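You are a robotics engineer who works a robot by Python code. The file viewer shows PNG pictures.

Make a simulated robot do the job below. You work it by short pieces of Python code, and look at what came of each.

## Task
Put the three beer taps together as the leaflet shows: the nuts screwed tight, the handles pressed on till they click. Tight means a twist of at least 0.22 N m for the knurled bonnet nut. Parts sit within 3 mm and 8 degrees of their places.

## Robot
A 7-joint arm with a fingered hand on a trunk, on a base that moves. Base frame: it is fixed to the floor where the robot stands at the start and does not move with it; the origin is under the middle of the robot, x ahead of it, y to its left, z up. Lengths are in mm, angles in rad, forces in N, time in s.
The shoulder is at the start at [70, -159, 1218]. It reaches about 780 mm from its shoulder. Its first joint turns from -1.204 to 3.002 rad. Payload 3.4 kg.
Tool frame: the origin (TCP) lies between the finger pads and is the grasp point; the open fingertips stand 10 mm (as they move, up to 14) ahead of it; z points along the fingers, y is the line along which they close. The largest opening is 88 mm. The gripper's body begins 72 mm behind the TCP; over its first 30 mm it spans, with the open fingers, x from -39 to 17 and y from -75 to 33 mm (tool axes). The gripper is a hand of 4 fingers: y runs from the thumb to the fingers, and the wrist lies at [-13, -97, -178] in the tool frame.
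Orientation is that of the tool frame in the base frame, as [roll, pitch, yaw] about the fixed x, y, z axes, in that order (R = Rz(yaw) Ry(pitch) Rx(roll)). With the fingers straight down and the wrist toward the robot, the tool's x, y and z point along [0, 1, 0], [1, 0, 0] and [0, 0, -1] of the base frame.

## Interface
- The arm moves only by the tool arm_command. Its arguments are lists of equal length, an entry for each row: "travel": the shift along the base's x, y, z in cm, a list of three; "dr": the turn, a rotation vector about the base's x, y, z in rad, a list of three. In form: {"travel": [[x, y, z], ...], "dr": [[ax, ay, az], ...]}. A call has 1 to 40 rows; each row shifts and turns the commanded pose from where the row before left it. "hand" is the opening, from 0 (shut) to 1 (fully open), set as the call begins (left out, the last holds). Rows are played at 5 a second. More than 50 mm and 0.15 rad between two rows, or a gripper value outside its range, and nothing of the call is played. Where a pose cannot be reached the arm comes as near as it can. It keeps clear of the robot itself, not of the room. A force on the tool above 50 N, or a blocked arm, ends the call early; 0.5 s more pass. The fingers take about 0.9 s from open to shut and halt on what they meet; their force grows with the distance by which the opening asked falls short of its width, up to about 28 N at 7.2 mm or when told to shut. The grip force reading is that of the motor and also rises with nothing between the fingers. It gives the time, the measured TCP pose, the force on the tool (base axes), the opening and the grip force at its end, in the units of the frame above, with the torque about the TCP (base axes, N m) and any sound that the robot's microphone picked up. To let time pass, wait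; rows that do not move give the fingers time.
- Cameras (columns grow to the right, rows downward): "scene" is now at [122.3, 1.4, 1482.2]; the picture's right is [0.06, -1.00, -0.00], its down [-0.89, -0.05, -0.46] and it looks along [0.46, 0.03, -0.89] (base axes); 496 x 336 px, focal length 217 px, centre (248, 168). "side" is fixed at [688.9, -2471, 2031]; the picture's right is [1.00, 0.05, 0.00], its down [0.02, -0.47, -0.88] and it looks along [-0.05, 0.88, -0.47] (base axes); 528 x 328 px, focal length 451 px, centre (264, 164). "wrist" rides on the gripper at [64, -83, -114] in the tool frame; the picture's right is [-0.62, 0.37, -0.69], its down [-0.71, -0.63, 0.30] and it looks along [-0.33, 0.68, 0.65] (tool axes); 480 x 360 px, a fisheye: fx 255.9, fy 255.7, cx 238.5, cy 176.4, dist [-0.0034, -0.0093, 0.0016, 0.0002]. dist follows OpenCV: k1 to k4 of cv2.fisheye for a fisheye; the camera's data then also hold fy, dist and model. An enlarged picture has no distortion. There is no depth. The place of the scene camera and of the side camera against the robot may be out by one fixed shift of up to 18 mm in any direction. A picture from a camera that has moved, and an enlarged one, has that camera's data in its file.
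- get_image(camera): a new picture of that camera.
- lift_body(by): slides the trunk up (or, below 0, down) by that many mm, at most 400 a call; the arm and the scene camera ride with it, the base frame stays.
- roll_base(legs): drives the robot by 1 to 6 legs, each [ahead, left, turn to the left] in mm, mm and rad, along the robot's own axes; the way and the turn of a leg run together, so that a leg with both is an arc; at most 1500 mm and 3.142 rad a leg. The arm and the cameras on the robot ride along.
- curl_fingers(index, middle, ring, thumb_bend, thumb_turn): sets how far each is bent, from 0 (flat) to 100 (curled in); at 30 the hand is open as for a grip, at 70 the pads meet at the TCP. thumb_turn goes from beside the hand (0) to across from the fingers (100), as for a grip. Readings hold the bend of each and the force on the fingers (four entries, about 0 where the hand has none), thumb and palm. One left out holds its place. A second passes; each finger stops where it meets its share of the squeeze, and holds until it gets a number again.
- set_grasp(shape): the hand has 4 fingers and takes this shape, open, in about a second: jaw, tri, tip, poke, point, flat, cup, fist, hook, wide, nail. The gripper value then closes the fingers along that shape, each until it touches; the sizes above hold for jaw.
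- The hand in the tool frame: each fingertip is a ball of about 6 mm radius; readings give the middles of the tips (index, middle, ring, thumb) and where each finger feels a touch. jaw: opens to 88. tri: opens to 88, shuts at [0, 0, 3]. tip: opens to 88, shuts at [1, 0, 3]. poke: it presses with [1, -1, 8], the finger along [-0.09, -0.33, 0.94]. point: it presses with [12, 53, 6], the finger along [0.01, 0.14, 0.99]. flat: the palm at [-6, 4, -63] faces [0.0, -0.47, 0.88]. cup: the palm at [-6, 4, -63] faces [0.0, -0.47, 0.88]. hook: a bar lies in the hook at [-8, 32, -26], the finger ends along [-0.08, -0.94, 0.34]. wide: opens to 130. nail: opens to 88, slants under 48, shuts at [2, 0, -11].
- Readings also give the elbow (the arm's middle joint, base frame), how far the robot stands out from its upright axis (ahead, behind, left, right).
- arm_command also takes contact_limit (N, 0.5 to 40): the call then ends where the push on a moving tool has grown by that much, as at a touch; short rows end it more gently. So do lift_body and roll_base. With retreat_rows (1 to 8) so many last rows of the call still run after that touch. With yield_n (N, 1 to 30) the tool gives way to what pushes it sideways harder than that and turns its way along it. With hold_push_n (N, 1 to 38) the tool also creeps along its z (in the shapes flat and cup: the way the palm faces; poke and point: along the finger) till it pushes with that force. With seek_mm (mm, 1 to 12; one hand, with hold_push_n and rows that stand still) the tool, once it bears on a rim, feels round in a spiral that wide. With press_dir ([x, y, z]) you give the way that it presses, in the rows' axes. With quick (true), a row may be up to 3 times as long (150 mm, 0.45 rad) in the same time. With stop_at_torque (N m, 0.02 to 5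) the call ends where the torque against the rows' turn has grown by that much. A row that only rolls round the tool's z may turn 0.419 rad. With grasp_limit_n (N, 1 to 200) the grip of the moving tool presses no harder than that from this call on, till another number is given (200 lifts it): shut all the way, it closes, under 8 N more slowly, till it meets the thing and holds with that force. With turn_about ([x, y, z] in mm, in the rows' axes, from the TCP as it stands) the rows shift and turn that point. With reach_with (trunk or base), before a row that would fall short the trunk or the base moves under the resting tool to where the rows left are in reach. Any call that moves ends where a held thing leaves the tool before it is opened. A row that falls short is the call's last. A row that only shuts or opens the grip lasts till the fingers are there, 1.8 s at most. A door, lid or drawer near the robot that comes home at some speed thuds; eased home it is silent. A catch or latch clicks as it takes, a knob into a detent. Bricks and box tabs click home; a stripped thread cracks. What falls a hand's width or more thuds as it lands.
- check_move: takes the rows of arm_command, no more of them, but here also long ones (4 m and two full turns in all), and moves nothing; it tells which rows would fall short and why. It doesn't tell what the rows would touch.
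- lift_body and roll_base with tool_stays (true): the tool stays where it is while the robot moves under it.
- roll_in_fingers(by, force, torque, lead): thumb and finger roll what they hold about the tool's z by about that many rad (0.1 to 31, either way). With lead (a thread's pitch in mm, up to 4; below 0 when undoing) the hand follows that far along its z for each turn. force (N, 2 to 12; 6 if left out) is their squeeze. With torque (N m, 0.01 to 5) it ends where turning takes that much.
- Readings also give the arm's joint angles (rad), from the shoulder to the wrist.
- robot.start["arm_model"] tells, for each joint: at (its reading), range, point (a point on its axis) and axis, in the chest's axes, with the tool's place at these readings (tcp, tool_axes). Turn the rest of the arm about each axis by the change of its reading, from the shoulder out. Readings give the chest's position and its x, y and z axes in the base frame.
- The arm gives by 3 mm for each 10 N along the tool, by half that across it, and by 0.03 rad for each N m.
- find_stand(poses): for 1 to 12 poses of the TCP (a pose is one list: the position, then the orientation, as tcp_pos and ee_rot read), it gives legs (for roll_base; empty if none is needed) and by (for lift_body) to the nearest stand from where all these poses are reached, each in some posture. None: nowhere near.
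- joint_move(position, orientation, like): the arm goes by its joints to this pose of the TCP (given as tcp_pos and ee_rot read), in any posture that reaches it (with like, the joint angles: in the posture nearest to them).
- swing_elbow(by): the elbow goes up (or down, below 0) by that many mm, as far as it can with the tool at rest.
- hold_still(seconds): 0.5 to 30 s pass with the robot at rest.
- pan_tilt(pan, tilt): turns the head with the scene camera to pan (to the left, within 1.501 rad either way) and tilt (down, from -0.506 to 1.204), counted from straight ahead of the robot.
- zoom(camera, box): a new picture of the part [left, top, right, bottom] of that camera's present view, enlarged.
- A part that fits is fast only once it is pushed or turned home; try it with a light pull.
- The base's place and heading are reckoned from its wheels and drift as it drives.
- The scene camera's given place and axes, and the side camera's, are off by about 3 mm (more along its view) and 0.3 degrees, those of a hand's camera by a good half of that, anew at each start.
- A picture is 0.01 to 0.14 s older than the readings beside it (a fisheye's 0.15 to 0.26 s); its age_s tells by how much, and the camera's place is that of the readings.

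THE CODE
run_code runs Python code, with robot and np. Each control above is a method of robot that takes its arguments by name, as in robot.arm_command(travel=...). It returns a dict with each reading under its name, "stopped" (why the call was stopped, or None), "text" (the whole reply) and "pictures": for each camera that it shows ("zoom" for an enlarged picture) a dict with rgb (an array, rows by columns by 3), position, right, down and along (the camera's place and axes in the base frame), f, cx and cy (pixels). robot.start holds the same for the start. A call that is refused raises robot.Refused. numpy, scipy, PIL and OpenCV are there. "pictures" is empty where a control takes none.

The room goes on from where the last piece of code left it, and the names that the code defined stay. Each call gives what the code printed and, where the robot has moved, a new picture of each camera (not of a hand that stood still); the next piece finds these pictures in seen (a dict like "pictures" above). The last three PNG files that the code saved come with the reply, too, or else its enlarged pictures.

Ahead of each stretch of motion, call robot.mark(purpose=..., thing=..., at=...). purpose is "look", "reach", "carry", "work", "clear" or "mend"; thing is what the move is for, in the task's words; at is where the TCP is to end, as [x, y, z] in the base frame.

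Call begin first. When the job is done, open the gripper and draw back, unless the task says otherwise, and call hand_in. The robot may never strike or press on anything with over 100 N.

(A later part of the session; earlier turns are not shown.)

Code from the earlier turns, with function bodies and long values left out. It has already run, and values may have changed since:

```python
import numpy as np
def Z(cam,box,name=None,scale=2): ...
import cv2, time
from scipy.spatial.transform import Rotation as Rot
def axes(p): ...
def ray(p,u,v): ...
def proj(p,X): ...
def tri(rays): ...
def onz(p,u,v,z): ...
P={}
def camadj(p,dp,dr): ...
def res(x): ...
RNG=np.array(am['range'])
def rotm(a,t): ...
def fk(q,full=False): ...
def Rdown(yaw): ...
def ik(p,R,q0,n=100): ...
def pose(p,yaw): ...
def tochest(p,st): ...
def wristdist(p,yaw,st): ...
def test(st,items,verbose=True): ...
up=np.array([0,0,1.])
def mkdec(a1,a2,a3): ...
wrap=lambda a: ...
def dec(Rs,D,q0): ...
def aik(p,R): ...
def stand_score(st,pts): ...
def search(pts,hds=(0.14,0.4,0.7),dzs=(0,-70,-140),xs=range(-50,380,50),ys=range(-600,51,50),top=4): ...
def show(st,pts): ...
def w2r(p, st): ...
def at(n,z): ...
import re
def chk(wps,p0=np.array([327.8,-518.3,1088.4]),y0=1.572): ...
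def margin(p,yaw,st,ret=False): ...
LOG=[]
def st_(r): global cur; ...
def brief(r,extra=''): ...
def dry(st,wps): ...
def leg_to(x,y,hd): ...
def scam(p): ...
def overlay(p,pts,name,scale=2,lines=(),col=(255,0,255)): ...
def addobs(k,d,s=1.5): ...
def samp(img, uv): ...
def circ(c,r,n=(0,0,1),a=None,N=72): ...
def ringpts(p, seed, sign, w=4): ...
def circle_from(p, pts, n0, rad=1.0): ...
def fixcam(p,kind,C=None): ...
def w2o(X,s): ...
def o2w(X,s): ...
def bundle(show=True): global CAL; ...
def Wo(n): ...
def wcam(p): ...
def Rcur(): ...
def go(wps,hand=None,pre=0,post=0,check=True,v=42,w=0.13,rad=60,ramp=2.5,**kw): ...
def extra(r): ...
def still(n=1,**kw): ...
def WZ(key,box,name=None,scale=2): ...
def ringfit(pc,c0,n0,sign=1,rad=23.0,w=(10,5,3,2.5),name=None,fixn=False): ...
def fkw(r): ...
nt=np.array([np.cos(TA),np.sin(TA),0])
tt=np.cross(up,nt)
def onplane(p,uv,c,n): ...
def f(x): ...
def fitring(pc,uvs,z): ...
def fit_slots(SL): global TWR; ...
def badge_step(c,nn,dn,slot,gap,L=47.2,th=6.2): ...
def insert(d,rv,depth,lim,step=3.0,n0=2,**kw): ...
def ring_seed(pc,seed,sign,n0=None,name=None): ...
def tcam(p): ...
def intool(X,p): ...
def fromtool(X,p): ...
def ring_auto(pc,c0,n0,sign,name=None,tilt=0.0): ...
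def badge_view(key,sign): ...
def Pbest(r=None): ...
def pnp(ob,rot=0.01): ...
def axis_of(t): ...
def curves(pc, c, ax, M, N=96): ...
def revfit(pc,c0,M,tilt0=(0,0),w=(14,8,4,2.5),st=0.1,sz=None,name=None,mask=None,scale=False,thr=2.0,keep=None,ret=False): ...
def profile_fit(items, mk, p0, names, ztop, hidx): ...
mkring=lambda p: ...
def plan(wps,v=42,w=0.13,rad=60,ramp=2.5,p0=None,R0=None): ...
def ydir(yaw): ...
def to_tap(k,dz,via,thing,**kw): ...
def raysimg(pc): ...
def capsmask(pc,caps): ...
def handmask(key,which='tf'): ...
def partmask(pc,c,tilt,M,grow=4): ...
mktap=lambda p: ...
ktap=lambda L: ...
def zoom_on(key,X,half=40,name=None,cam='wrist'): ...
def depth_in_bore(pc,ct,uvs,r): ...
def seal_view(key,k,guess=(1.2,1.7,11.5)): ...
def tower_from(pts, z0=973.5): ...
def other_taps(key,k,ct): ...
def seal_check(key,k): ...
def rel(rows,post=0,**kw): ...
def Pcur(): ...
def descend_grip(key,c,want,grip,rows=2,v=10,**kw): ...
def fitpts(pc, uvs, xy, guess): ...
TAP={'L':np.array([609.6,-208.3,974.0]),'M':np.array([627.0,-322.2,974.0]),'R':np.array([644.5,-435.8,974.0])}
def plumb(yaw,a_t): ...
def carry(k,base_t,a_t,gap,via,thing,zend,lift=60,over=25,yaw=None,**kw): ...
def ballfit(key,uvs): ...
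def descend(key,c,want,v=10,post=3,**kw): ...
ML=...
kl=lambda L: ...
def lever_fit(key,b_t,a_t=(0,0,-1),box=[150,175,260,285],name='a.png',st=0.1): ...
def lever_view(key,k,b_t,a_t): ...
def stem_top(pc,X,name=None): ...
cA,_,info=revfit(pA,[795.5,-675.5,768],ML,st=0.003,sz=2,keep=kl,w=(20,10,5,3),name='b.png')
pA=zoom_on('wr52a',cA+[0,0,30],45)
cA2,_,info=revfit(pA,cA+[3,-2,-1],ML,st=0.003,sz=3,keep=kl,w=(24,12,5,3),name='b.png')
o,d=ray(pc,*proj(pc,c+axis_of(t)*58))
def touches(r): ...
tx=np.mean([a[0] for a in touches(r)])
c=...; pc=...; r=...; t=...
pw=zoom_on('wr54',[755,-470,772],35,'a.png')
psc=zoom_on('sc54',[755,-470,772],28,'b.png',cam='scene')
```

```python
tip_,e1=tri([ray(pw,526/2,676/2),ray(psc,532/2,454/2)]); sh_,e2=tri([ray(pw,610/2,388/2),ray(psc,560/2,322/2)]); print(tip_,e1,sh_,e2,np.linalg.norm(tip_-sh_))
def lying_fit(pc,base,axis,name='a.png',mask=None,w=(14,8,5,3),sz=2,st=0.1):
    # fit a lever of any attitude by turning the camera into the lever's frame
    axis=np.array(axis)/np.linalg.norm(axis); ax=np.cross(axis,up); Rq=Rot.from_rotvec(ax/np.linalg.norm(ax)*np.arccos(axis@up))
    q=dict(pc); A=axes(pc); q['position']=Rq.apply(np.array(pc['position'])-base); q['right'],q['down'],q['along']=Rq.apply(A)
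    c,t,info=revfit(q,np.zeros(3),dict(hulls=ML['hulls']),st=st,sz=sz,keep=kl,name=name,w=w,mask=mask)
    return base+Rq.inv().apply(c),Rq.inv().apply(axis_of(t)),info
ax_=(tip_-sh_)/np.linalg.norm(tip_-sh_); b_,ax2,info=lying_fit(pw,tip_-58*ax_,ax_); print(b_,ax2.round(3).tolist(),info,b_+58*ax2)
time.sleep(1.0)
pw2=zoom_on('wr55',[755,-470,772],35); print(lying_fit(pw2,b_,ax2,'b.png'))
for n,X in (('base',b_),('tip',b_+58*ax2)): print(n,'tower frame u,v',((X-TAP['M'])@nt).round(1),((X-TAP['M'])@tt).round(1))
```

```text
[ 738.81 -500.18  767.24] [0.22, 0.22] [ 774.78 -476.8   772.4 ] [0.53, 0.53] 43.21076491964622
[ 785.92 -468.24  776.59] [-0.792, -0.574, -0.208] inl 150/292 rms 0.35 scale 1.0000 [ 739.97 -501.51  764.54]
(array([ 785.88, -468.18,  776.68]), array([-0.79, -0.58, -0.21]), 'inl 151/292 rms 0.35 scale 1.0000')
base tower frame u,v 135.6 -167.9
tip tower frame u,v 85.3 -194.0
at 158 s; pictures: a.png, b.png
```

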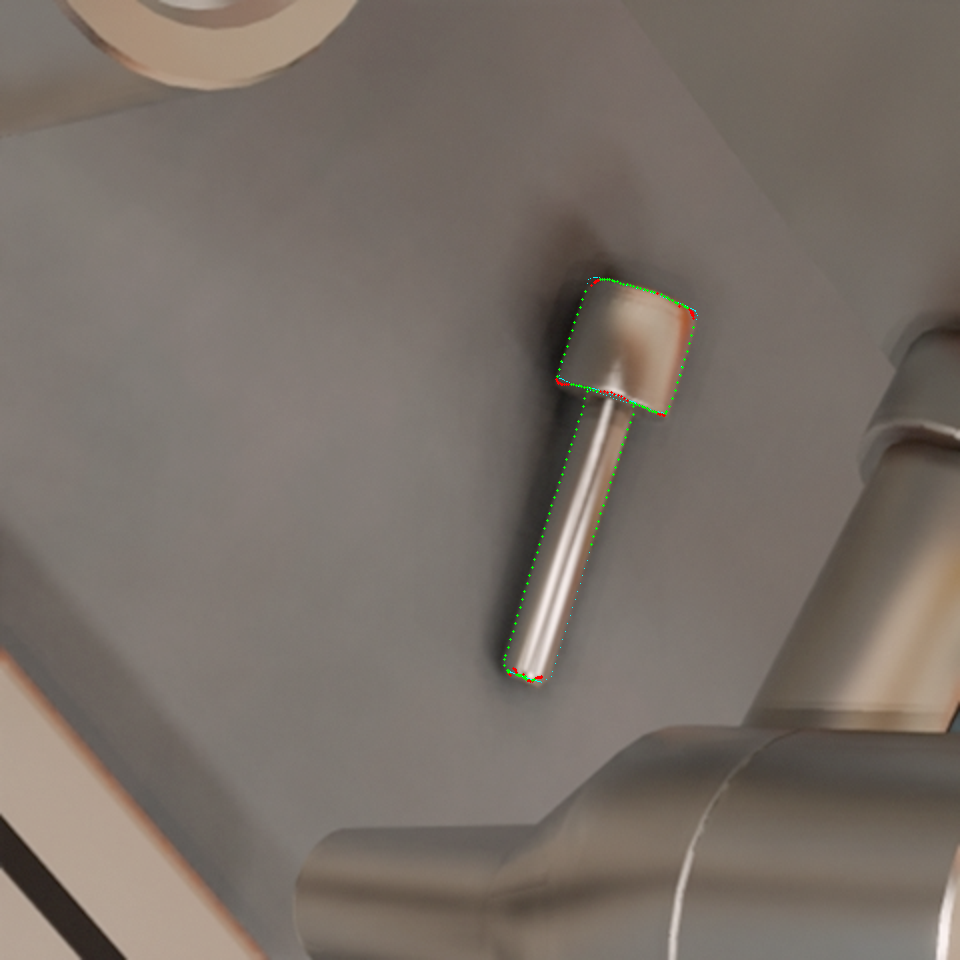

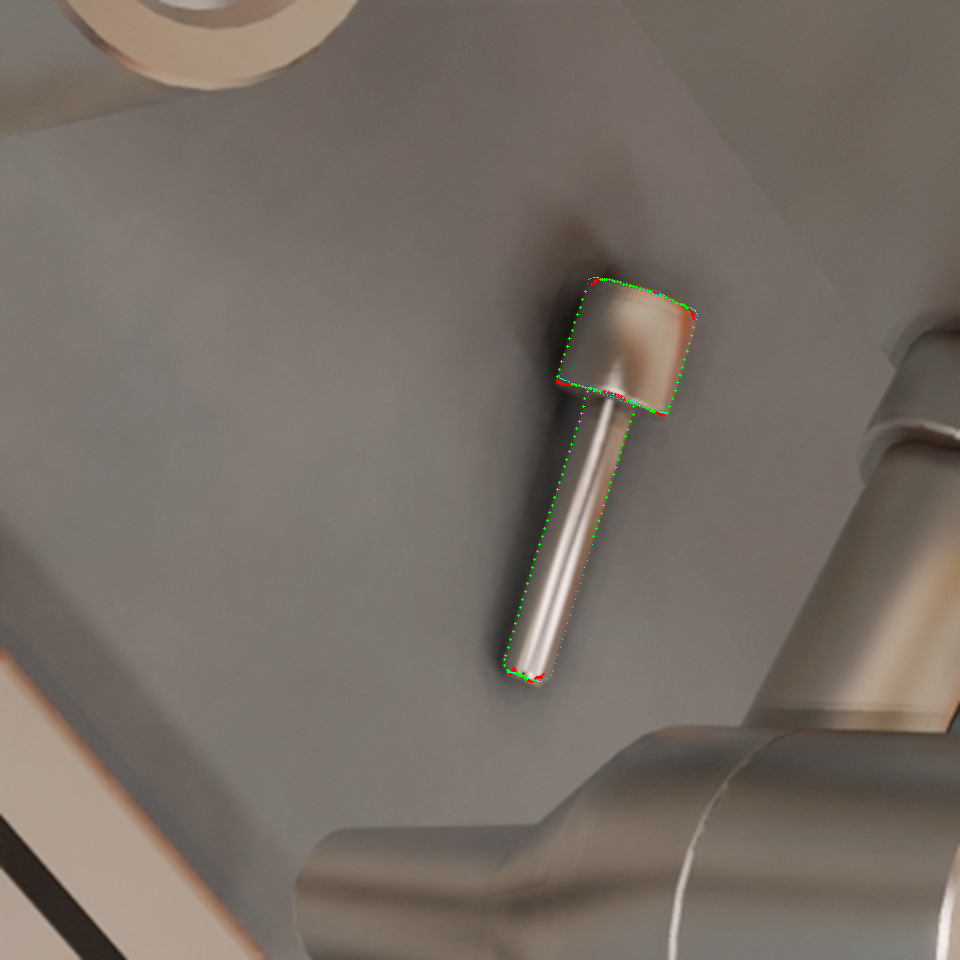

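```python
ZT=763.1
LA=(tip_-sh_)/np.linalg.norm(tip_-sh_); yawL=np.arctan2(LA[1],LA[0])%(2*np.pi); print(LA,yawL)
def Rside(phi,pitch=0):
    z=np.array([np.cos(phi),np.sin(phi),0]); return Rot.from_matrix(np.c_[up,np.cross(z,up),z])
def chkposes(wps):
    p0=Pcur(); R0=Rcur(); tr=[];dr=[]
    for p,R in wps:
        R=R if isinstance(R,Rot) else Rot.from_matrix(Rdown(R))
        tr.append(list((np.array(p,float)-p0)/10)); dr.append((R*R0.inv()).as_rotvec().tolist()); p0=np.array(p,float); R0=R
    return robot.check_move(travel=tr,dr=dr)['text'].split('\n')[0]
def ikall(p,R,top=6):
    A=np.array(cur['chest axes']).T; S=aik(A.T@(np.array(p,float)-cur['chest position']),A.T@R.as_matrix())
    if S is None: return None
    q=S[:,:7]; m=np.minimum(q-RNG[:,0],RNG[:,1]-q).min(1); S=np.c_[S[:,:7],S[:,7:]@A.T+cur['chest position'],m]; return S[m>0.05]
gL=sh_+LA*14; gL[2]=ZT+10.5; print(gL)
S=ikall(gL,Rot.from_matrix(Rdown(yawL))); print(S[::2])
print(cur['joint angles'])
print(chkposes([((660,-450,1065),1.9),((770,-590,1000),2.6),((770,-560,880),3.4),(gL+[10,-40,40],yawL),(gL,yawL)]))
for phi in (0.6,0.9,1.2,1.5):
    S=ikall(TAP['R']+[0,0,20],Rside(phi)); print(phi,None if S is None or not len(S) else S[np.argsort(-S[:,-1])[:3]])
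```

```text
[-0.83 -0.54 -0.12] 3.7177960670875425
[ 763.12 -484.38  773.6 ]
[[   0.58    0.3    -2.42    0.82    0.4     1.73    1.14  542.99 -601.75 1015.02    0.15]
 [   0.67    0.23   -2.2     0.82    0.14    1.76    1.04  542.07 -579.9  1021.62    0.25]
 [   0.76    0.18   -1.98    0.82   -0.12    1.76    0.94  544.28 -560.13 1032.84    0.25]
 [   0.86    0.15   -1.76    0.82   -0.38    1.73    0.84  549.47 -543.78 1047.92    0.27]
 [   0.97    0.14   -1.53    0.82   -0.63    1.68    0.75  557.29 -531.98 1065.84    0.32]
 [   1.08    0.16   -1.31    0.82   -0.88    1.62    0.67  567.2  -525.52 1085.38    0.39]
 [   1.18    0.19   -1.09    0.82   -1.12    1.53    0.62  578.53 -524.84 1105.2     0.48]
 [   1.27    0.25   -0.87    0.82   -1.36    1.43    0.58  590.51 -529.99 1123.95    0.57]
 [   1.34    0.33   -0.65    0.82   -1.6     1.33    0.57  602.32 -540.62 1140.36    0.67]
 [   1.4     0.42   -0.43    0.82   -1.84    1.23    0.59  613.15 -556.01 1153.31    0.78]
 [   1.44    0.52   -0.21    0.82   -2.1     1.14    0.63  622.27 -575.1  1161.9     0.76]
 [   1.45    0.63    0.02    0.82   -2.37    1.06    0.7   629.06 -596.6  1165.57    0.49]
 [   1.43    0.73    0.28    0.82   -2.66    1.      0.8   633.05 -619.04 1164.06    0.2 ]
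 [   1.01    0.97    1.44    0.82    2.55    1.02    1.21  622.96 -683.54 1122.48    0.32]
 [   0.83    0.97    1.84    0.82    2.26    1.09    1.29  614.01 -692.75 1103.59    0.6 ]
 [   0.66    0.92    2.21    0.82    1.99    1.17    1.35  603.3  -696.35 1083.74    0.36]
 [   0.58    0.3    -2.42    0.82   -2.74   -1.73   -2.    542.99 -601.75 1015.02    0.12]
 [   0.92    0.14   -1.64    0.82    2.64   -1.71   -2.35  553.08 -537.26 1056.6     0.23]
 [   1.02    0.15   -1.42    0.82    2.39   -1.65   -2.44  562.02 -528.04 1075.49    0.35]
 [   1.13    0.17   -1.2     0.82    2.14   -1.57   -2.5   572.73 -524.44 1095.34    0.43]
 [   1.22    0.22   -0.98    0.82    1.9    -1.48   -2.55  584.49 -526.7  1114.79    0.46]
 [   1.31    0.29   -0.76    0.82    1.66   -1.38   -2.57  596.49 -534.66 1132.53    0.44]
 [   1.37    0.38   -0.54    0.82    1.42   -1.28   -2.56  607.9  -547.78 1147.33    0.44]
 [   1.42    0.47   -0.32    0.82    1.17   -1.18   -2.53  617.97 -565.17 1158.19    0.47]
 [   1.45    0.58   -0.09    0.82    0.91   -1.1    -2.48  625.99 -585.64 1164.38    0.52]
 [   1.44    0.68    0.15    0.82    0.62   -1.03   -2.39  631.42 -607.8  1165.46    0.61]
 [   1.41    0.78    0.41    0.82    0.33   -0.98   -2.29  633.9  -630.14 1161.38    0.71]
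 [   1.32    0.87    0.71    0.82    0.02   -0.96   -2.17  633.25 -651.13 1152.39    0.78]
 [   1.19    0.94    1.06    0.82   -0.3    -0.98   -2.04  629.52 -669.34 1139.13    0.78]
 [   1.01    0.97    1.44    0.82   -0.6    -1.02   -1.93  622.96 -683.54 1122.48    0.78]
 [   0.83    0.97    1.84    0.82   -0.88   -1.09   -1.85  614.01 -692.75 1103.59    0.73]
 [   0.66    0.92    2.21    0.82   -1.15   -1.17   -1.79  603.3  -696.35 1083.74    0.36]]
[1.412, 0.876, 1.695, 2.087, 0.782, 1.73, -1.478]
every row is in reach
0.6 [[   1.85   -0.2     0.14    2.14    1.18    1.76    1.81  490.69 -414.8  1268.19    0.2 ]
 [   1.85   -0.2     0.14    2.14   -1.96   -1.76   -1.33  490.69 -414.8  1268.19    0.2 ]
 [  -0.04    0.63    2.42    2.14   -1.16    1.79   -0.08  482.88 -747.28  983.52    0.15]]
0.9 [[   0.1     1.02    2.15    2.26   -0.95    1.72    0.19  554.61 -781.54 1057.97    0.26]
 [  -0.07    0.95    2.34    2.26   -1.02    1.62    0.12  530.07 -793.4  1040.84    0.23]
 [   0.32    1.08    1.9     2.26   -0.88    1.81    0.26  576.59 -766.47 1076.      0.2 ]]
1.2 [[   2.68    2.11   -0.41    2.29   -1.1     1.16    0.25  510.59 -845.07 1072.01    0.22]
 [   2.61    2.22   -0.3     2.29   -1.13    1.05    0.2   483.35 -850.68 1055.17    0.22]
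 [   2.56    2.34   -0.21    2.29   -1.16    0.95    0.14  455.02 -852.3  1039.28    0.22]]
1.5 [[   2.52    1.81   -0.29    2.24   -1.22    0.97    0.64  552.74 -850.17 1144.21    0.28]
 [   2.43    1.93   -0.15    2.24   -1.25    0.86    0.59  530.22 -862.45 1125.08    0.28]
 [   2.4     2.05   -0.07    2.24   -1.28    0.75    0.55  506.19 -870.83 1105.71    0.28]]
at 158 s; pictures: scene, wrist, side
```

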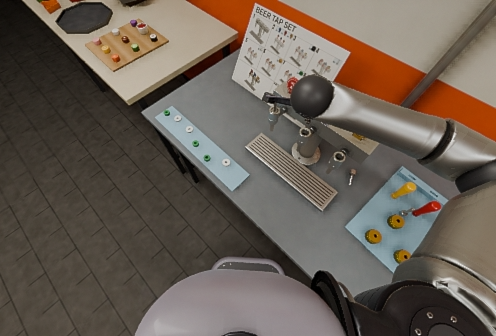

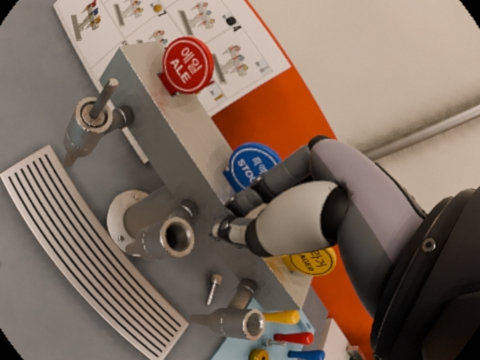

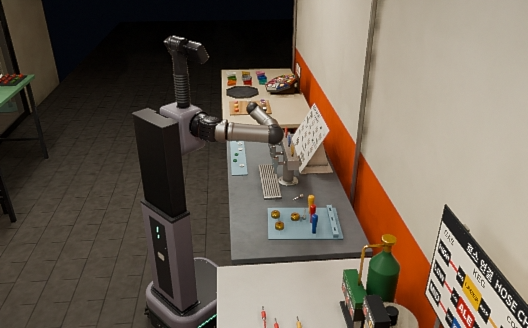

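```python
import inspect
r=robot.get_image(camera='scene'); r2=robot.get_image(camera='side'); r3=robot.get_image(camera='wrist')
from PIL import Image
for n,rr in (('scene',r),('side',r2),('wrist',r3)):
    im=Image.fromarray(rr['pictures'][n]['rgb']); im=im.resize((im.width*2,im.height*2),Image.LANCZOS); im.save(f'now_{n}.png')
print(Pcur(),Rcur().as_euler('xyz') if hasattr(Rcur(),'as_euler') else Rcur())
```

```text
[ 622.39 -321.73 1031.97] [3.08 0.01 1.9 ]
at 158 s; pictures: now_scene.png, now_side.png, now_wrist.png
```

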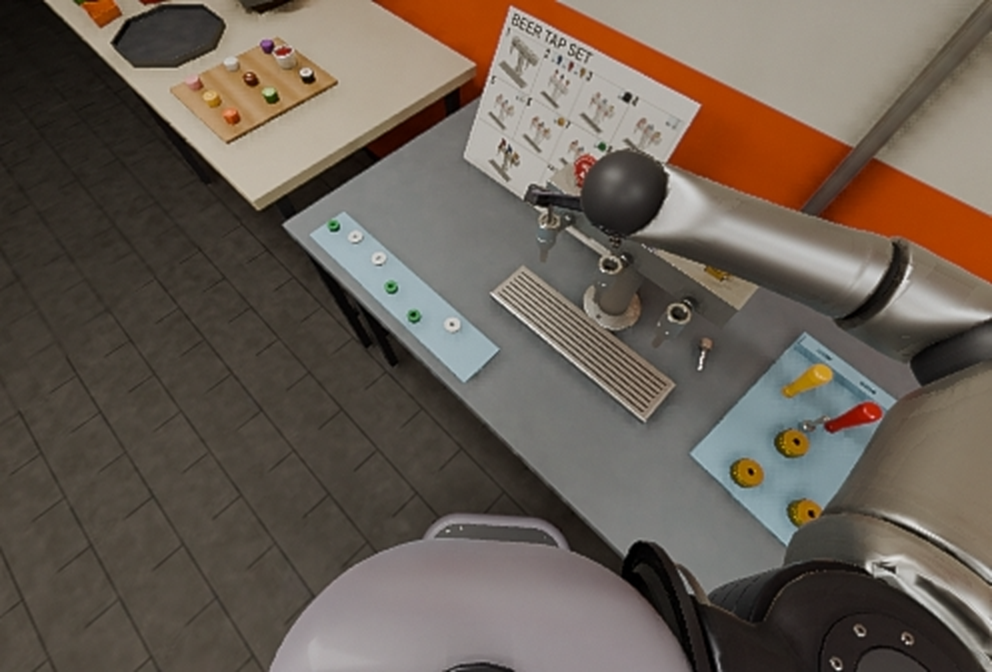

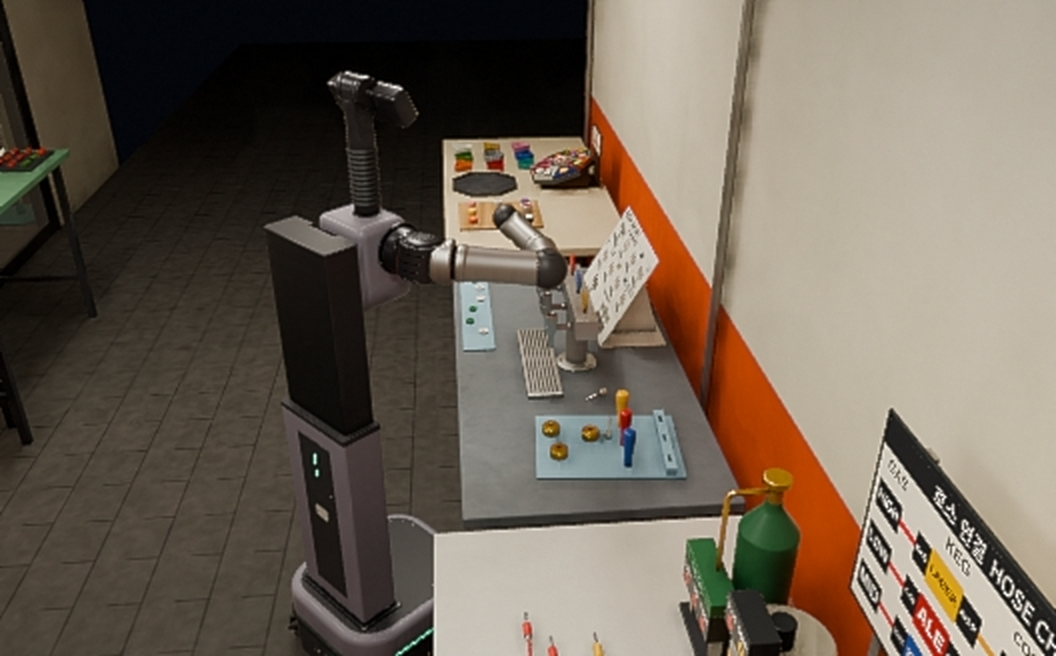

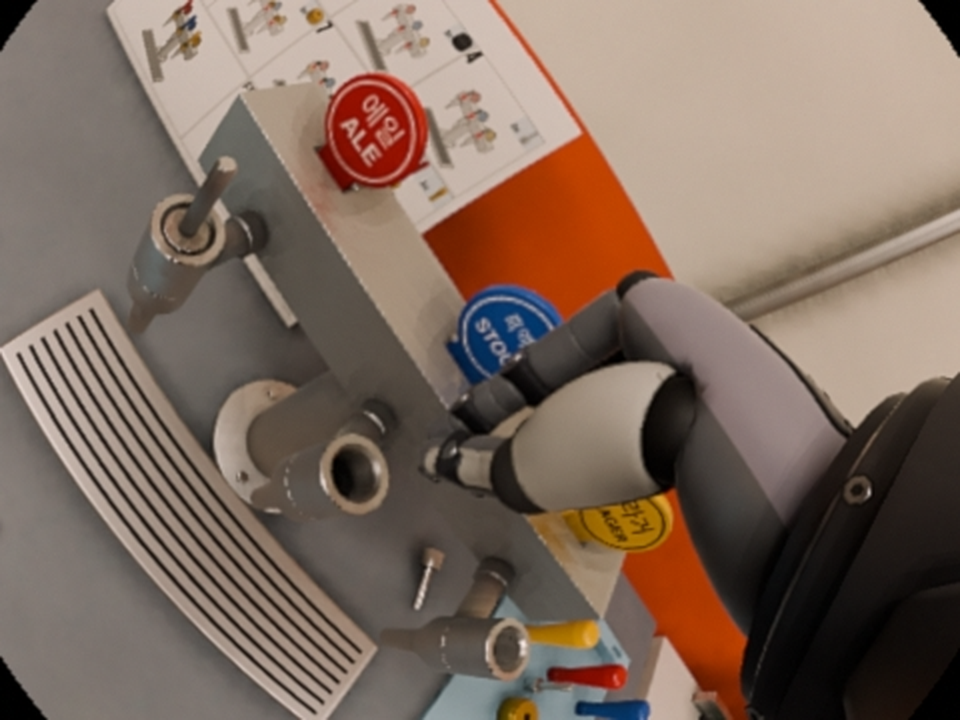

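```python
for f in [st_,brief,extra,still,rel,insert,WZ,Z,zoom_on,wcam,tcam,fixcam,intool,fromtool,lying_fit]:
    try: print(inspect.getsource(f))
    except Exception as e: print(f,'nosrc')
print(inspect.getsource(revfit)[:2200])
seenv=set()
for l in LOG:
    k=(l['shape'],round(l['opening']))
    if k in seenv: continue
    seenv.add(k); print(l['shape'],l['opening'],np.array(l['fingertips']).round(1).tolist())
print(RNG)
```

```text
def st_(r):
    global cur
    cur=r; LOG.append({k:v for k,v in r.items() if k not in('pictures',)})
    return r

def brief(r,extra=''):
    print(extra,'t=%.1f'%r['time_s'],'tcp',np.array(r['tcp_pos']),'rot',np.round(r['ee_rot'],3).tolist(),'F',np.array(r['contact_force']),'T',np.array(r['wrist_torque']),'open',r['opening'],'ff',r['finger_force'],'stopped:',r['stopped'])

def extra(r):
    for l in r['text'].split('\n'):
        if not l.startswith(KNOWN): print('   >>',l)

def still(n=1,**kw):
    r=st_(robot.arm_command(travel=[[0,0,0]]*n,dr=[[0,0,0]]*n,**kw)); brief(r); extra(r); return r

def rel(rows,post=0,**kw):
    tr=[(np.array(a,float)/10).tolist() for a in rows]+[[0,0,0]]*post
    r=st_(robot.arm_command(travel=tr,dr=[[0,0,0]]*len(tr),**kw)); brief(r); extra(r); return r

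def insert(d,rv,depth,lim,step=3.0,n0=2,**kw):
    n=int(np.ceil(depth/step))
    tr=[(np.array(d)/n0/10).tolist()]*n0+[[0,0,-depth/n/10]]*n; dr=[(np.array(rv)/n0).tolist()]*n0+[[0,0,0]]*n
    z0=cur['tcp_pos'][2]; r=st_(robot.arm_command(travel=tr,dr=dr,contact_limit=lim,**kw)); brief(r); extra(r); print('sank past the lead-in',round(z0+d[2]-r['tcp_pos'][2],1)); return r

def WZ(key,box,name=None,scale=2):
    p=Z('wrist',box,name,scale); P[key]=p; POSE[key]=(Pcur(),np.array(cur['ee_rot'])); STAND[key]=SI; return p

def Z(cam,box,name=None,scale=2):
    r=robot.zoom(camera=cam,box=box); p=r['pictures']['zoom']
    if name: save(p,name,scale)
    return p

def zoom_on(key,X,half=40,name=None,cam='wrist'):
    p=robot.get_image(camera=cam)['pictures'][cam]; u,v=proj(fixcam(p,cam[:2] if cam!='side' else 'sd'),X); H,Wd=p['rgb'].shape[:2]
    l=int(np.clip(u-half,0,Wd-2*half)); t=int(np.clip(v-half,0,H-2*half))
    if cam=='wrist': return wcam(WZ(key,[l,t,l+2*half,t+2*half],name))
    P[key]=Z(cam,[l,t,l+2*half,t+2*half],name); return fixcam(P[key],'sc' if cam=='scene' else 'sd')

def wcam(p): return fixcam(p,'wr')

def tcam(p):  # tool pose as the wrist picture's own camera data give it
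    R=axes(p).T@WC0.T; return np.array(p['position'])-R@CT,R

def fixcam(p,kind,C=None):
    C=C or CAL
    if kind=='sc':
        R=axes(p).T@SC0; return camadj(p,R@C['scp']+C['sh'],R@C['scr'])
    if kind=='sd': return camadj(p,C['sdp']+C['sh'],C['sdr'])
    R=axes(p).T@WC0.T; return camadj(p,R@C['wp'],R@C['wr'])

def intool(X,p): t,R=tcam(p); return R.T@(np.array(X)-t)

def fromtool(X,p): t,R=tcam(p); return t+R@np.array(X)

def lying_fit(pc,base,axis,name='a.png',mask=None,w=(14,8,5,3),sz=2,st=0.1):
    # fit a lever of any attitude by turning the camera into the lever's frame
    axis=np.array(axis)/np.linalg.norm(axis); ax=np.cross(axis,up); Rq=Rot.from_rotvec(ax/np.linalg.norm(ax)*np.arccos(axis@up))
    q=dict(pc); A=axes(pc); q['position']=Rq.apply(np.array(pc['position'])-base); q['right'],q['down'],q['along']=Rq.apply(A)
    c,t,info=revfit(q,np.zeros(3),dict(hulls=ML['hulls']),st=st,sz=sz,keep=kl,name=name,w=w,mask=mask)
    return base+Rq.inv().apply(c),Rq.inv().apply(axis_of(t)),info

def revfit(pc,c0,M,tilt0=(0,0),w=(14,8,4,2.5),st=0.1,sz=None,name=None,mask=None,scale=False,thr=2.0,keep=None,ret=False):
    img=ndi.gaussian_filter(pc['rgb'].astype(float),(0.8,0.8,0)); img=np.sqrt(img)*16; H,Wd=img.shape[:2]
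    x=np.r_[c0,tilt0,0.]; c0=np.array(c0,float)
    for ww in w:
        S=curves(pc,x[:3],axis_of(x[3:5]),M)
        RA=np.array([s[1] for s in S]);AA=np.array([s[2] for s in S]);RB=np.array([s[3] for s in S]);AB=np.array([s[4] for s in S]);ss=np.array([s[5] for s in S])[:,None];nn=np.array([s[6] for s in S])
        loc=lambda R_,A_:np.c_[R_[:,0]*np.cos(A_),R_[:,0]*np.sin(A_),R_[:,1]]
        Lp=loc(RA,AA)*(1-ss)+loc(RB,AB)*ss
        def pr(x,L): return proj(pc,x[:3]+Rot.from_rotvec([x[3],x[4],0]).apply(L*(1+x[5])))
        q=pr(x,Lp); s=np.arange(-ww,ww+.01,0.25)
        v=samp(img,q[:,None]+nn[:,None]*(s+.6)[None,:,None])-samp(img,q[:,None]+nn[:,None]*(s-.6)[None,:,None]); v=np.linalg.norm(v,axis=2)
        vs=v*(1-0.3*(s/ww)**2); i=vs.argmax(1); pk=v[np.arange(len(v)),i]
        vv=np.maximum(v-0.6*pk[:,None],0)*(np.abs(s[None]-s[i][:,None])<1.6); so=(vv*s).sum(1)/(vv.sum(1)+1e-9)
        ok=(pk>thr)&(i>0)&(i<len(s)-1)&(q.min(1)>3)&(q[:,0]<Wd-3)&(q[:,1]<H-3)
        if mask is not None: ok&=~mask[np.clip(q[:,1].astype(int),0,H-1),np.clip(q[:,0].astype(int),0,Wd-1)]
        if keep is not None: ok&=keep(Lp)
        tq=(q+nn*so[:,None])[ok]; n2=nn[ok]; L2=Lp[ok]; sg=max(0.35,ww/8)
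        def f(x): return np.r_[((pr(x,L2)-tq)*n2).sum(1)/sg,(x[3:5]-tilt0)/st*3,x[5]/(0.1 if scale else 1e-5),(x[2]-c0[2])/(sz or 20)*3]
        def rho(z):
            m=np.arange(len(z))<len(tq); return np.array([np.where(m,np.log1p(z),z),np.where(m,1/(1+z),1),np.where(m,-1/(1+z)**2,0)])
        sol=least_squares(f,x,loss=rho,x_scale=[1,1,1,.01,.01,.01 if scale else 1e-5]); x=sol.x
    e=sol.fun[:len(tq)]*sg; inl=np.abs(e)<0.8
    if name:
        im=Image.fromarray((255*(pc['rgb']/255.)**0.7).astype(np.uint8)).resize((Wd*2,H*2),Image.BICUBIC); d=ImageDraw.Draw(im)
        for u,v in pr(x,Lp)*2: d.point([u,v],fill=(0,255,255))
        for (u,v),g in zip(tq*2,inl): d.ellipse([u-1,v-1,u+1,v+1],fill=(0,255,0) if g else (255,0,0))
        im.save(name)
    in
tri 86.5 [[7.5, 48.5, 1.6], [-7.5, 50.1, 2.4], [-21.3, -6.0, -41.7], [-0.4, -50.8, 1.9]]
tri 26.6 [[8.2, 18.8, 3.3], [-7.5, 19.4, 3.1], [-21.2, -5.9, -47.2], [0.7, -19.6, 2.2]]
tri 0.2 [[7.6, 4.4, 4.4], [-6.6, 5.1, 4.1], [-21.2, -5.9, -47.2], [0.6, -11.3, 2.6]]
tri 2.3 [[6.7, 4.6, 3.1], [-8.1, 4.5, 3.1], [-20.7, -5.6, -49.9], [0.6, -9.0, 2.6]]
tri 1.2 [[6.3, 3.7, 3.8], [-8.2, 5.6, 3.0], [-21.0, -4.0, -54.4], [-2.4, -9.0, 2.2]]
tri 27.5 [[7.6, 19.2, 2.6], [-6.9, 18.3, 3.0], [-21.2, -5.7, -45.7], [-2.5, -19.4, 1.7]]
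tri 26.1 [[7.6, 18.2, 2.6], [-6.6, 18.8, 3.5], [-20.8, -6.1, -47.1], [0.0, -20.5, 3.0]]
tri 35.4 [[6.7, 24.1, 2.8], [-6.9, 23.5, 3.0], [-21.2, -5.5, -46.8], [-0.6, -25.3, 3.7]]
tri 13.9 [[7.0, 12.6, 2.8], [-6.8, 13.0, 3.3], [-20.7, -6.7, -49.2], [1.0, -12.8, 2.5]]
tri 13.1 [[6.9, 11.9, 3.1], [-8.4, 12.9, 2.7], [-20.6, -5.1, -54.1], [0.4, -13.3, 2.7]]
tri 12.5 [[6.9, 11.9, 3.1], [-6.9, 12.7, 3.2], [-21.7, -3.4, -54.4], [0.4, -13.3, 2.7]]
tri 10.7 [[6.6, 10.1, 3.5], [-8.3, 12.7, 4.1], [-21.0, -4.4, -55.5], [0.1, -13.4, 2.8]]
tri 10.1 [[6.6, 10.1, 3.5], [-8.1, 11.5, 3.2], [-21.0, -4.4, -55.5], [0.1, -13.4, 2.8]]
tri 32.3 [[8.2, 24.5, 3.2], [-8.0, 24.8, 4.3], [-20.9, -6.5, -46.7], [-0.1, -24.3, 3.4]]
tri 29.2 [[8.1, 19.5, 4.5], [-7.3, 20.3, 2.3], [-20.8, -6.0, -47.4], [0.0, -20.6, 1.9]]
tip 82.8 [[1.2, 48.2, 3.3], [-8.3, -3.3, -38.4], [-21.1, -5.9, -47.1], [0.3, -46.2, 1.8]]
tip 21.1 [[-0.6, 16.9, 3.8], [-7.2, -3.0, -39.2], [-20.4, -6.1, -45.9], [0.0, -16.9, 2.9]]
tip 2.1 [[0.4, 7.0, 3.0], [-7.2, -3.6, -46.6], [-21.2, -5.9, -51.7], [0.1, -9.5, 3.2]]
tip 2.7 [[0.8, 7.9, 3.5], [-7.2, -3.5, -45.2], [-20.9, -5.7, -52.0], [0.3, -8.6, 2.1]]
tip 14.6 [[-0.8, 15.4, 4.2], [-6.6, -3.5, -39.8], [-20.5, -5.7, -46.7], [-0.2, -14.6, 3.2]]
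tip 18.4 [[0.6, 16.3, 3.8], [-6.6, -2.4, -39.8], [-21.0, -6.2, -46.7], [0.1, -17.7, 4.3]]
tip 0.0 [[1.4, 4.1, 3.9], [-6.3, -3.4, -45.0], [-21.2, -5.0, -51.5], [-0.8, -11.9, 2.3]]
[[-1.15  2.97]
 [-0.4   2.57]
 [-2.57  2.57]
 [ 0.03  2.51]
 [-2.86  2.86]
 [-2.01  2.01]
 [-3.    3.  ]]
at 158 s; pictures: none, as the robot has not moved
```

```python
LA=np.array(LA); print(LA,np.linalg.norm(LA),yawL)
shL=np.array([774.8,-476.8,772.4]); gF=shL-4*LA/np.linalg.norm(LA)+[0,0,2.5]; print(gF)
RL=Rot.from_matrix(Rdown(yawL)); yL=RL.apply([0,1,0]); print(yL)
def Rtilt(phi,t): return Rot.from_matrix(Rdown(phi))*Rot.from_rotvec([0,t,0])
print(np.allclose(Rtilt(1.2,np.pi/2).as_matrix(),Rside(1.2).as_matrix()))
A=[((660,-450,1065),1.9),((770,-590,1000),2.6),((785,-555,880),3.4),(gF-50*yL+[0,0,45],yawL),(gF,yawL)]
print(chkposes(A))
for phi in (0.6,0.9,1.2,1.5,1.8):
  for t in (np.pi/2,1.2):
    B=[(gF-50*yL+[0,0,45],yawL),((770,-570,900),3.2),((720,-560,980),Rtilt(2.3,0.4)),((660,-490,1020),Rtilt((phi+2.3)/2,1.0)),(TAP['R']+[0,0,35],Rtilt(phi,t)),(TAP['R']+[0,0,6],Rtilt(phi,t))]
    print(phi,round(t,2),chkposes(A+B)[:300])
    S=ikall(TAP['R']+[0,0,8],Rtilt(phi,t))
    if S is not None and len(S): print('     ',S[S[:,-1].argmax()].round(2).tolist())
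```

```text
[-0.83 -0.54 -0.12] 0.9999999999999999 3.7177960670875425
[ 778.13 -474.64  775.38]
[-0.54  0.84  0.  ]
True
every row is in reach
0.6 1.57 would fall short: row 9, 10, 11 (row 9: joint 4 at its end (1 is at the shoulder); short by 11.0 mm and 0.105 rad; another posture of the arm reaches the last pose; with reach_with the robot looks for a place from which the rows are in reach)
      [1.8, -0.2, 0.13, 2.1, 1.17, 1.77, 1.82, 492.1, -413.48, 1255.76, 0.2]
0.6 1.2 would fall short: row 9, 10, 11 (row 9: joint 4 at its end (1 is at the shoulder); short by 11.0 mm and 0.105 rad; another posture of the arm reaches the last pose; with reach_with the robot looks for a place from which the rows are in reach)
      [2.05, -0.11, 0.2, 2.27, 1.12, 1.49, 1.49, 500.95, -438.45, 1323.48, 0.24]
0.9 1.57 would fall short: row 10 (row 10: joint 4 at its end (1 is at the shoulder); short by 51.0 mm and 0.803 rad; another posture of the arm reaches the last pose; with reach_with the robot looks for a place from which the rows are in reach)
      [0.1, 1.01, 2.13, 2.22, -0.97, 1.71, 0.21, 551.83, -780.19, 1053.74, 0.3]
0.9 1.2 would fall short: row 10, 11 (row 10: joint 4 at its end (1 is at the shoulder); short by 53.0 mm and 0.663 rad; another posture of the arm reaches the last pose; with reach_with the robot looks for a place from which the rows are in reach)
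      [2.02, -0.17, 0.02, 2.4, 0.74, 1.52, 1.65, 492.48, -430.07, 1316.0, 0.11]
1.2 1.57 every row is in reach
      [2.7, 2.13, -0.44, 2.25, -1.13, 1.16, 0.28, 508.93, -842.66, 1067.45, 0.26]
1.2 1.2 would fall short: row 10 (row 10: joint 4 at its end (1 is at the shoulder); short by 29.0 mm and 0.297 rad; another posture of the arm reaches the last pose; with reach_with the robot looks for a place from which the rows are in reach)
      [2.8, 1.91, -0.45, 2.44, -0.58, 1.29, -0.1, 552.5, -835.63, 1114.68, 0.07]
1.5 1.57 every row is in reach
      [2.61, 1.83, -0.4, 2.2, -1.25, 0.98, 0.66, 552.48, -847.18, 1136.62, 0.31]
1.5 1.2 every row is in reach
      [1.54, 1.62, 0.75, 2.39, -0.71, 0.95, 0.23, 577.28, -837.85, 1200.29, 0.12]
1.8 1.57 every row is in reach
      [2.38, 1.75, -0.11, 2.07, -1.65, 0.75, 1.13, 559.13, -850.1, 1162.4, 0.45]
1.8 1.2 every row is in reach
      [0.64, 1.7, 1.68, 2.26, -1.1, 0.58, 0.6, 573.81, -842.99, 1229.43, 0.26]
at 158 s; pictures: scene, wrist, side
```

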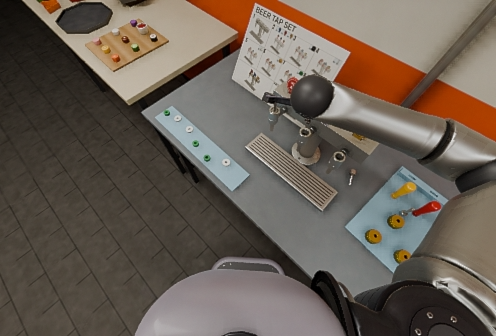

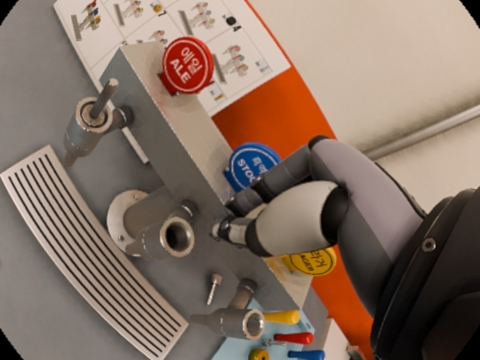

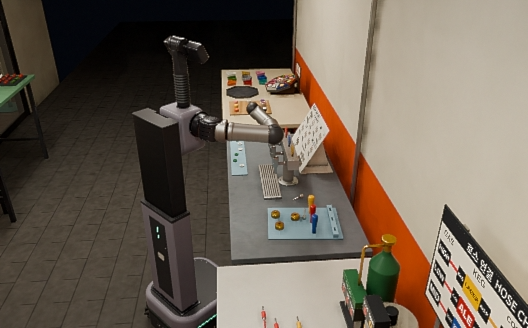

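```python
robot.mark(purpose='mend',thing='lever',at=gF.round().tolist())
r=go([((660,-450,1065),1.9),((770,-590,1000),2.6),((790,-555,885),3.4),(gF-38*yL+[0,0,42],yawL),(gF+[0,0,22],yawL)],hand=0.41,post=3,rad=50)
print(r['joint angles'],r['elbow'],r['fingertips'])
pc=zoom_on('wr60',shL+10*LA,half=60,name='c.png')
b,a,info=lying_fit(pc,shL-16*LA,LA,mask=handmask('wr60'),sz=20); print(b,a,info,intool(b,P['wr60']))
```

```text
rows 24 t=166.1 tcp [ 778.8 -475.   797.2] rot [3.135, -0.002, -2.562] F [ 0.3 -0.1  0.5] T [ 0.   -0.01  0.04] open 34.0 ff 0.0 stopped: None
   >> mean force: [-0.21, 0.14, 0.0]
   >> joints allow a turn about the tool's z of: [1.047, -0.349]
[1.492, 0.588, -0.077, 0.775, -2.309, 1.136, 0.742] [628.2, -587.7, 1172.1] [[0.6, 24.5, 3.9], [-7.3, -2.3, -38.5], [-21.2, -6.0, -46.5], [-0.3, -25.4, 3.1]]
[ 788.63 -454.4   756.04] [-0.84 -0.49 -0.21] inl 107/329 rms 0.38 scale 1.0000 [-19.07  12.15  41.51]
at 166 s; pictures: scene, wrist, side, c.png, a.png
```

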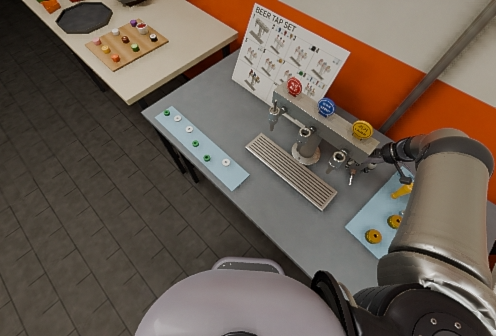

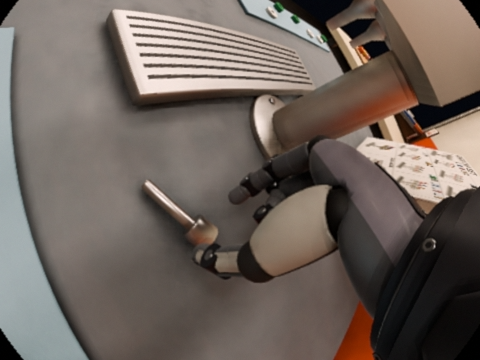

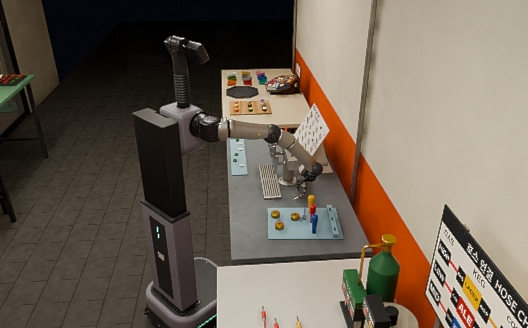

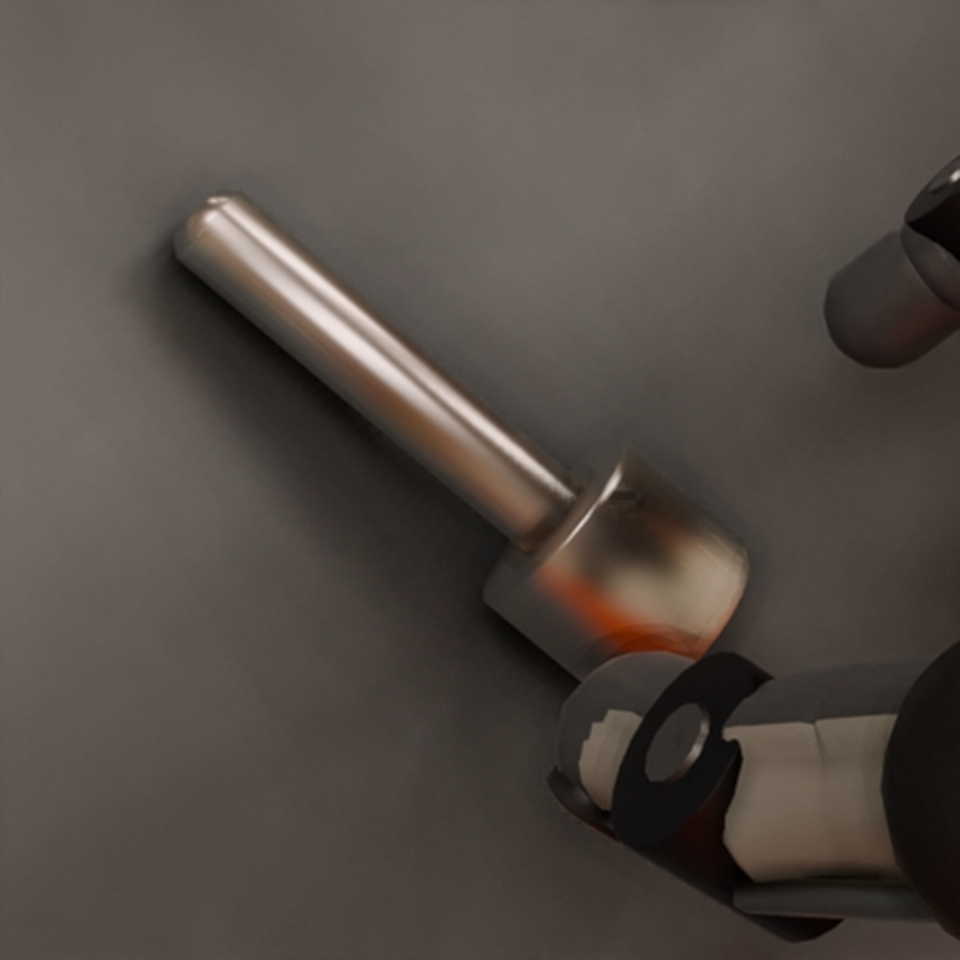

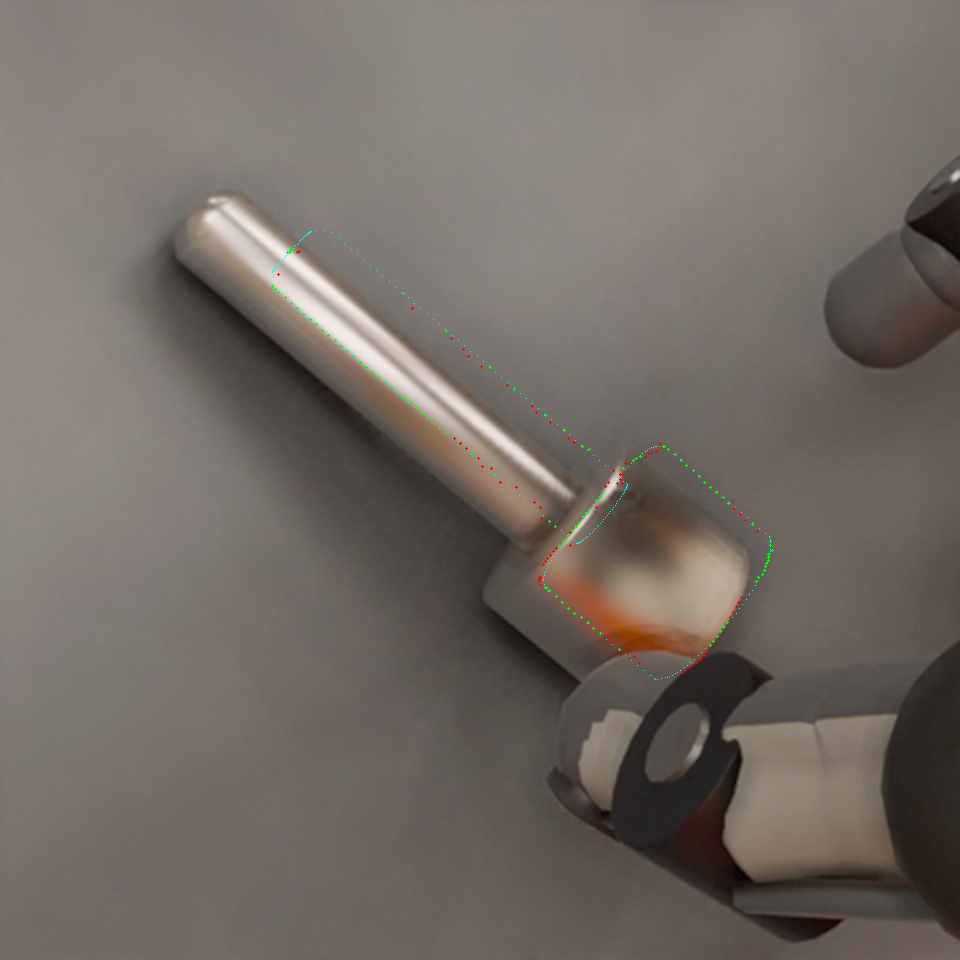

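```python
def lie2(pc,tp,sp,zt,zs,key,name='a.png',**kw):
    T=onz(pc,tp[0],tp[1],zt); S=onz(pc,sp[0],sp[1],zs); a=(T-S)/np.linalg.norm(T-S); print('len',np.linalg.norm(T-S),T,S)
    return lying_fit(pc,S-16*a,a,mask=handmask(key),name=name,**kw)
pc=wcam(P['wr60'])
print(proj(pc,shL))
```

```text
[302.77 258.22]
at 166 s; pictures: none, as the robot has not moved
```

```python
b,a,info=lie2(pc,(205/2,222/2),(553/2,520/2),767.2,772.4,'wr60',w=(6,4,3,2.5),sz=10,st=0.03); print(b,a,info)
t_,R_=tcam(P['wr60']); print('pinch pt in tool',intool(b+12*a,P['wr60']),R_.T@a, 'tip z',(b+58*a)[2],'sh z',(b+16*a)[2], t_)
```

```text
len 40.14880506719219 [ 739.86 -503.81  767.2 ] [ 773.47 -482.48  772.4 ]
[ 786.87 -473.23  773.91] [-0.84 -0.53 -0.14] inl 138/352 rms 0.31 scale 1.0000
pinch pt in tool [ 4.57 -2.37 25.29] [0.99 0.02 0.14] tip z 765.5651774002382 sh z 771.610821397965 [ 779.42 -475.16  797.49]
at 166 s; pictures: a.png
```

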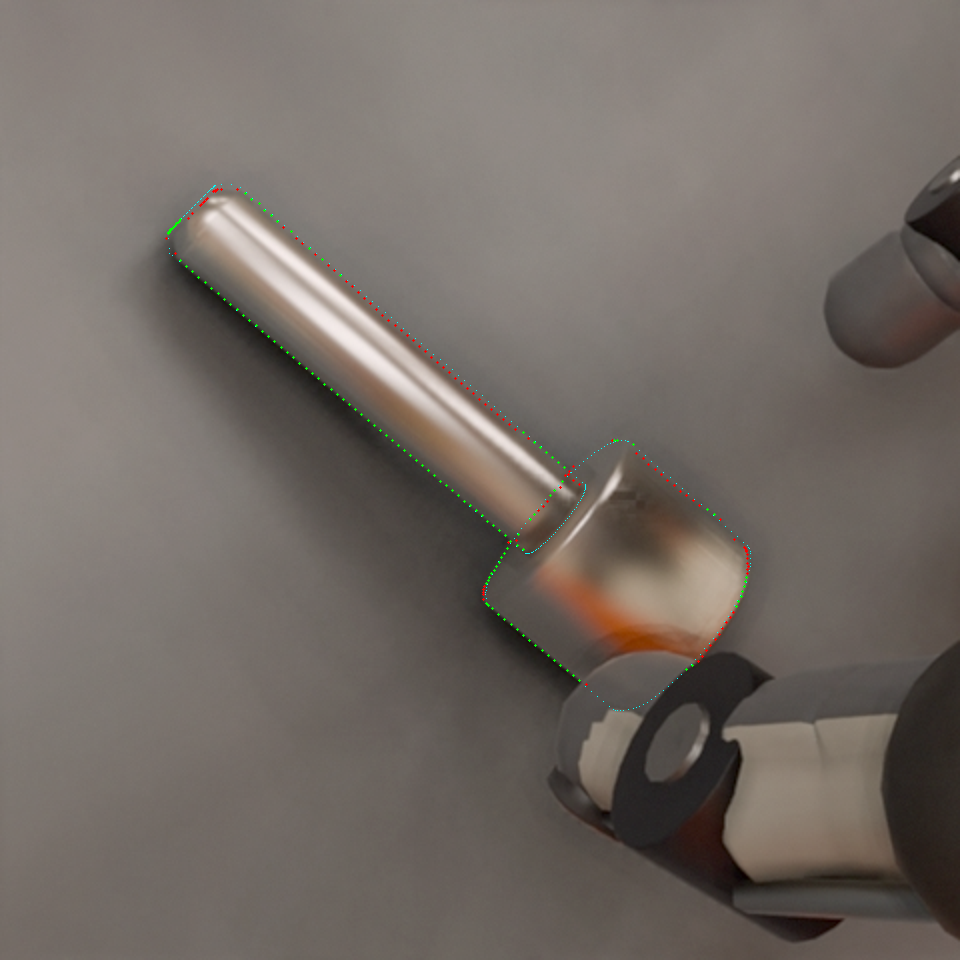

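```python
r=descend_grip('wr60',b+12*a,(0.9,1.2,2.8),5,rows=3,contact_limit=3)
print(r['text'][-900:])
pc=zoom_on('wr61',b+24*a,half=60,name='c.png')
b1,a1,info=lying_fit(pc,b,a,mask=handmask('wr61'),w=(8,5,3,2.5),sz=3,st=0.03); t_,R_=tcam(P['wr61']); print(b1,a1,info,'pinch',intool(b1+12*a1,P['wr61']),R_.T@a1)
```

```text
[ -1.19  -4.9  -22.51] t=167.5 tcp [ 778.5 -480.2  775.5] rot [3.135, -0.002, -2.562] F [-0.5  0.2 -0.2] T [-0.04 -0.01  0.03] open 34.0 ff 0.0 stopped: None
 t=169.5 tcp [ 778.2 -480.5  775.8] rot [3.135, -0.002, -2.562] F [ 0.  -0.4  1.2] T [ 0.02 -0.03  0.01] open 9.4 ff 5.1 stopped: None
   >> mean force: [-0.07, 0.13, 0.54]
   >> touch: [[0.3, 7.7, 4.8], -, -, [-0.1, -10.6, 3.8]]
   >> joints allow a turn about the tool's z of: [1.047, -0.175]
[5.8, 0.0, 0.0, 0.0, 6.1, 0.0] [[-0.8, 11.0, 3.9], [-7.1, -1.8, -47.0], [-21.8, -6.2, -53.5], [0.0, -14.6, 2.7]]
time_s: 169.5
tcp_pos: [778.2, -480.5, 775.8]
ee_rot: [3.135, -0.002, -2.562]
contact_force: [0.0, -0.4, 1.2]
mean force: [-0.07, 0.13, 0.54]
wrist_torque: [0.02, -0.03, 0.01]
opening: 9.4
finger_force: 5.1
shape: tip
bend: [63.0, 99.0, 100.0, 64.0, 100.0]
finger forces: [5.8, 0.0, 0.0, 0.0, 6.1, 0.0]
fingertips: [[-0.8, 11.0, 3.9], [-7.1, -1.8, -47.0], [-21.8, -6.2, -53.5], [0.0, -14.6, 2.7]]
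touch: [[0.3, 7.7, 4.8], -, -, [-0.1, -10.6, 3.8]]
joint angles: [1.379, 0.583, -0.049, 0.667, -2.278, 1.157, 0.744]
elbow: [624.4, -589.9, 1147.8]
joints allow a turn about the tool's z of: [1.047, -0.175]
trunk travel left (down, up): [-843.0, -3.0]
robot x, y, heading: [193.5, -614.9, 0.87]
stands out: [521.0, 229.0, 255.0, 516.0]
chest position: [196.2, -611.5, 1219.7]
chest axes: [[0.6463, 0.7631, -0.0006], [-0.7631, 0.6463, 0.0015], [0.0016, -0.0005, 1.0]]
head pan, tilt: [0.056, 1.091]
[ 786.   -472.78  774.28] [-0.83 -0.54 -0.14] inl 68/367 rms 0.35 scale 1.0000 pinch [2.61 2.24 2.3 ] [0.99 0.   0.14]
at 170 s; pictures: scene, wrist, side, c.png, a.png
```

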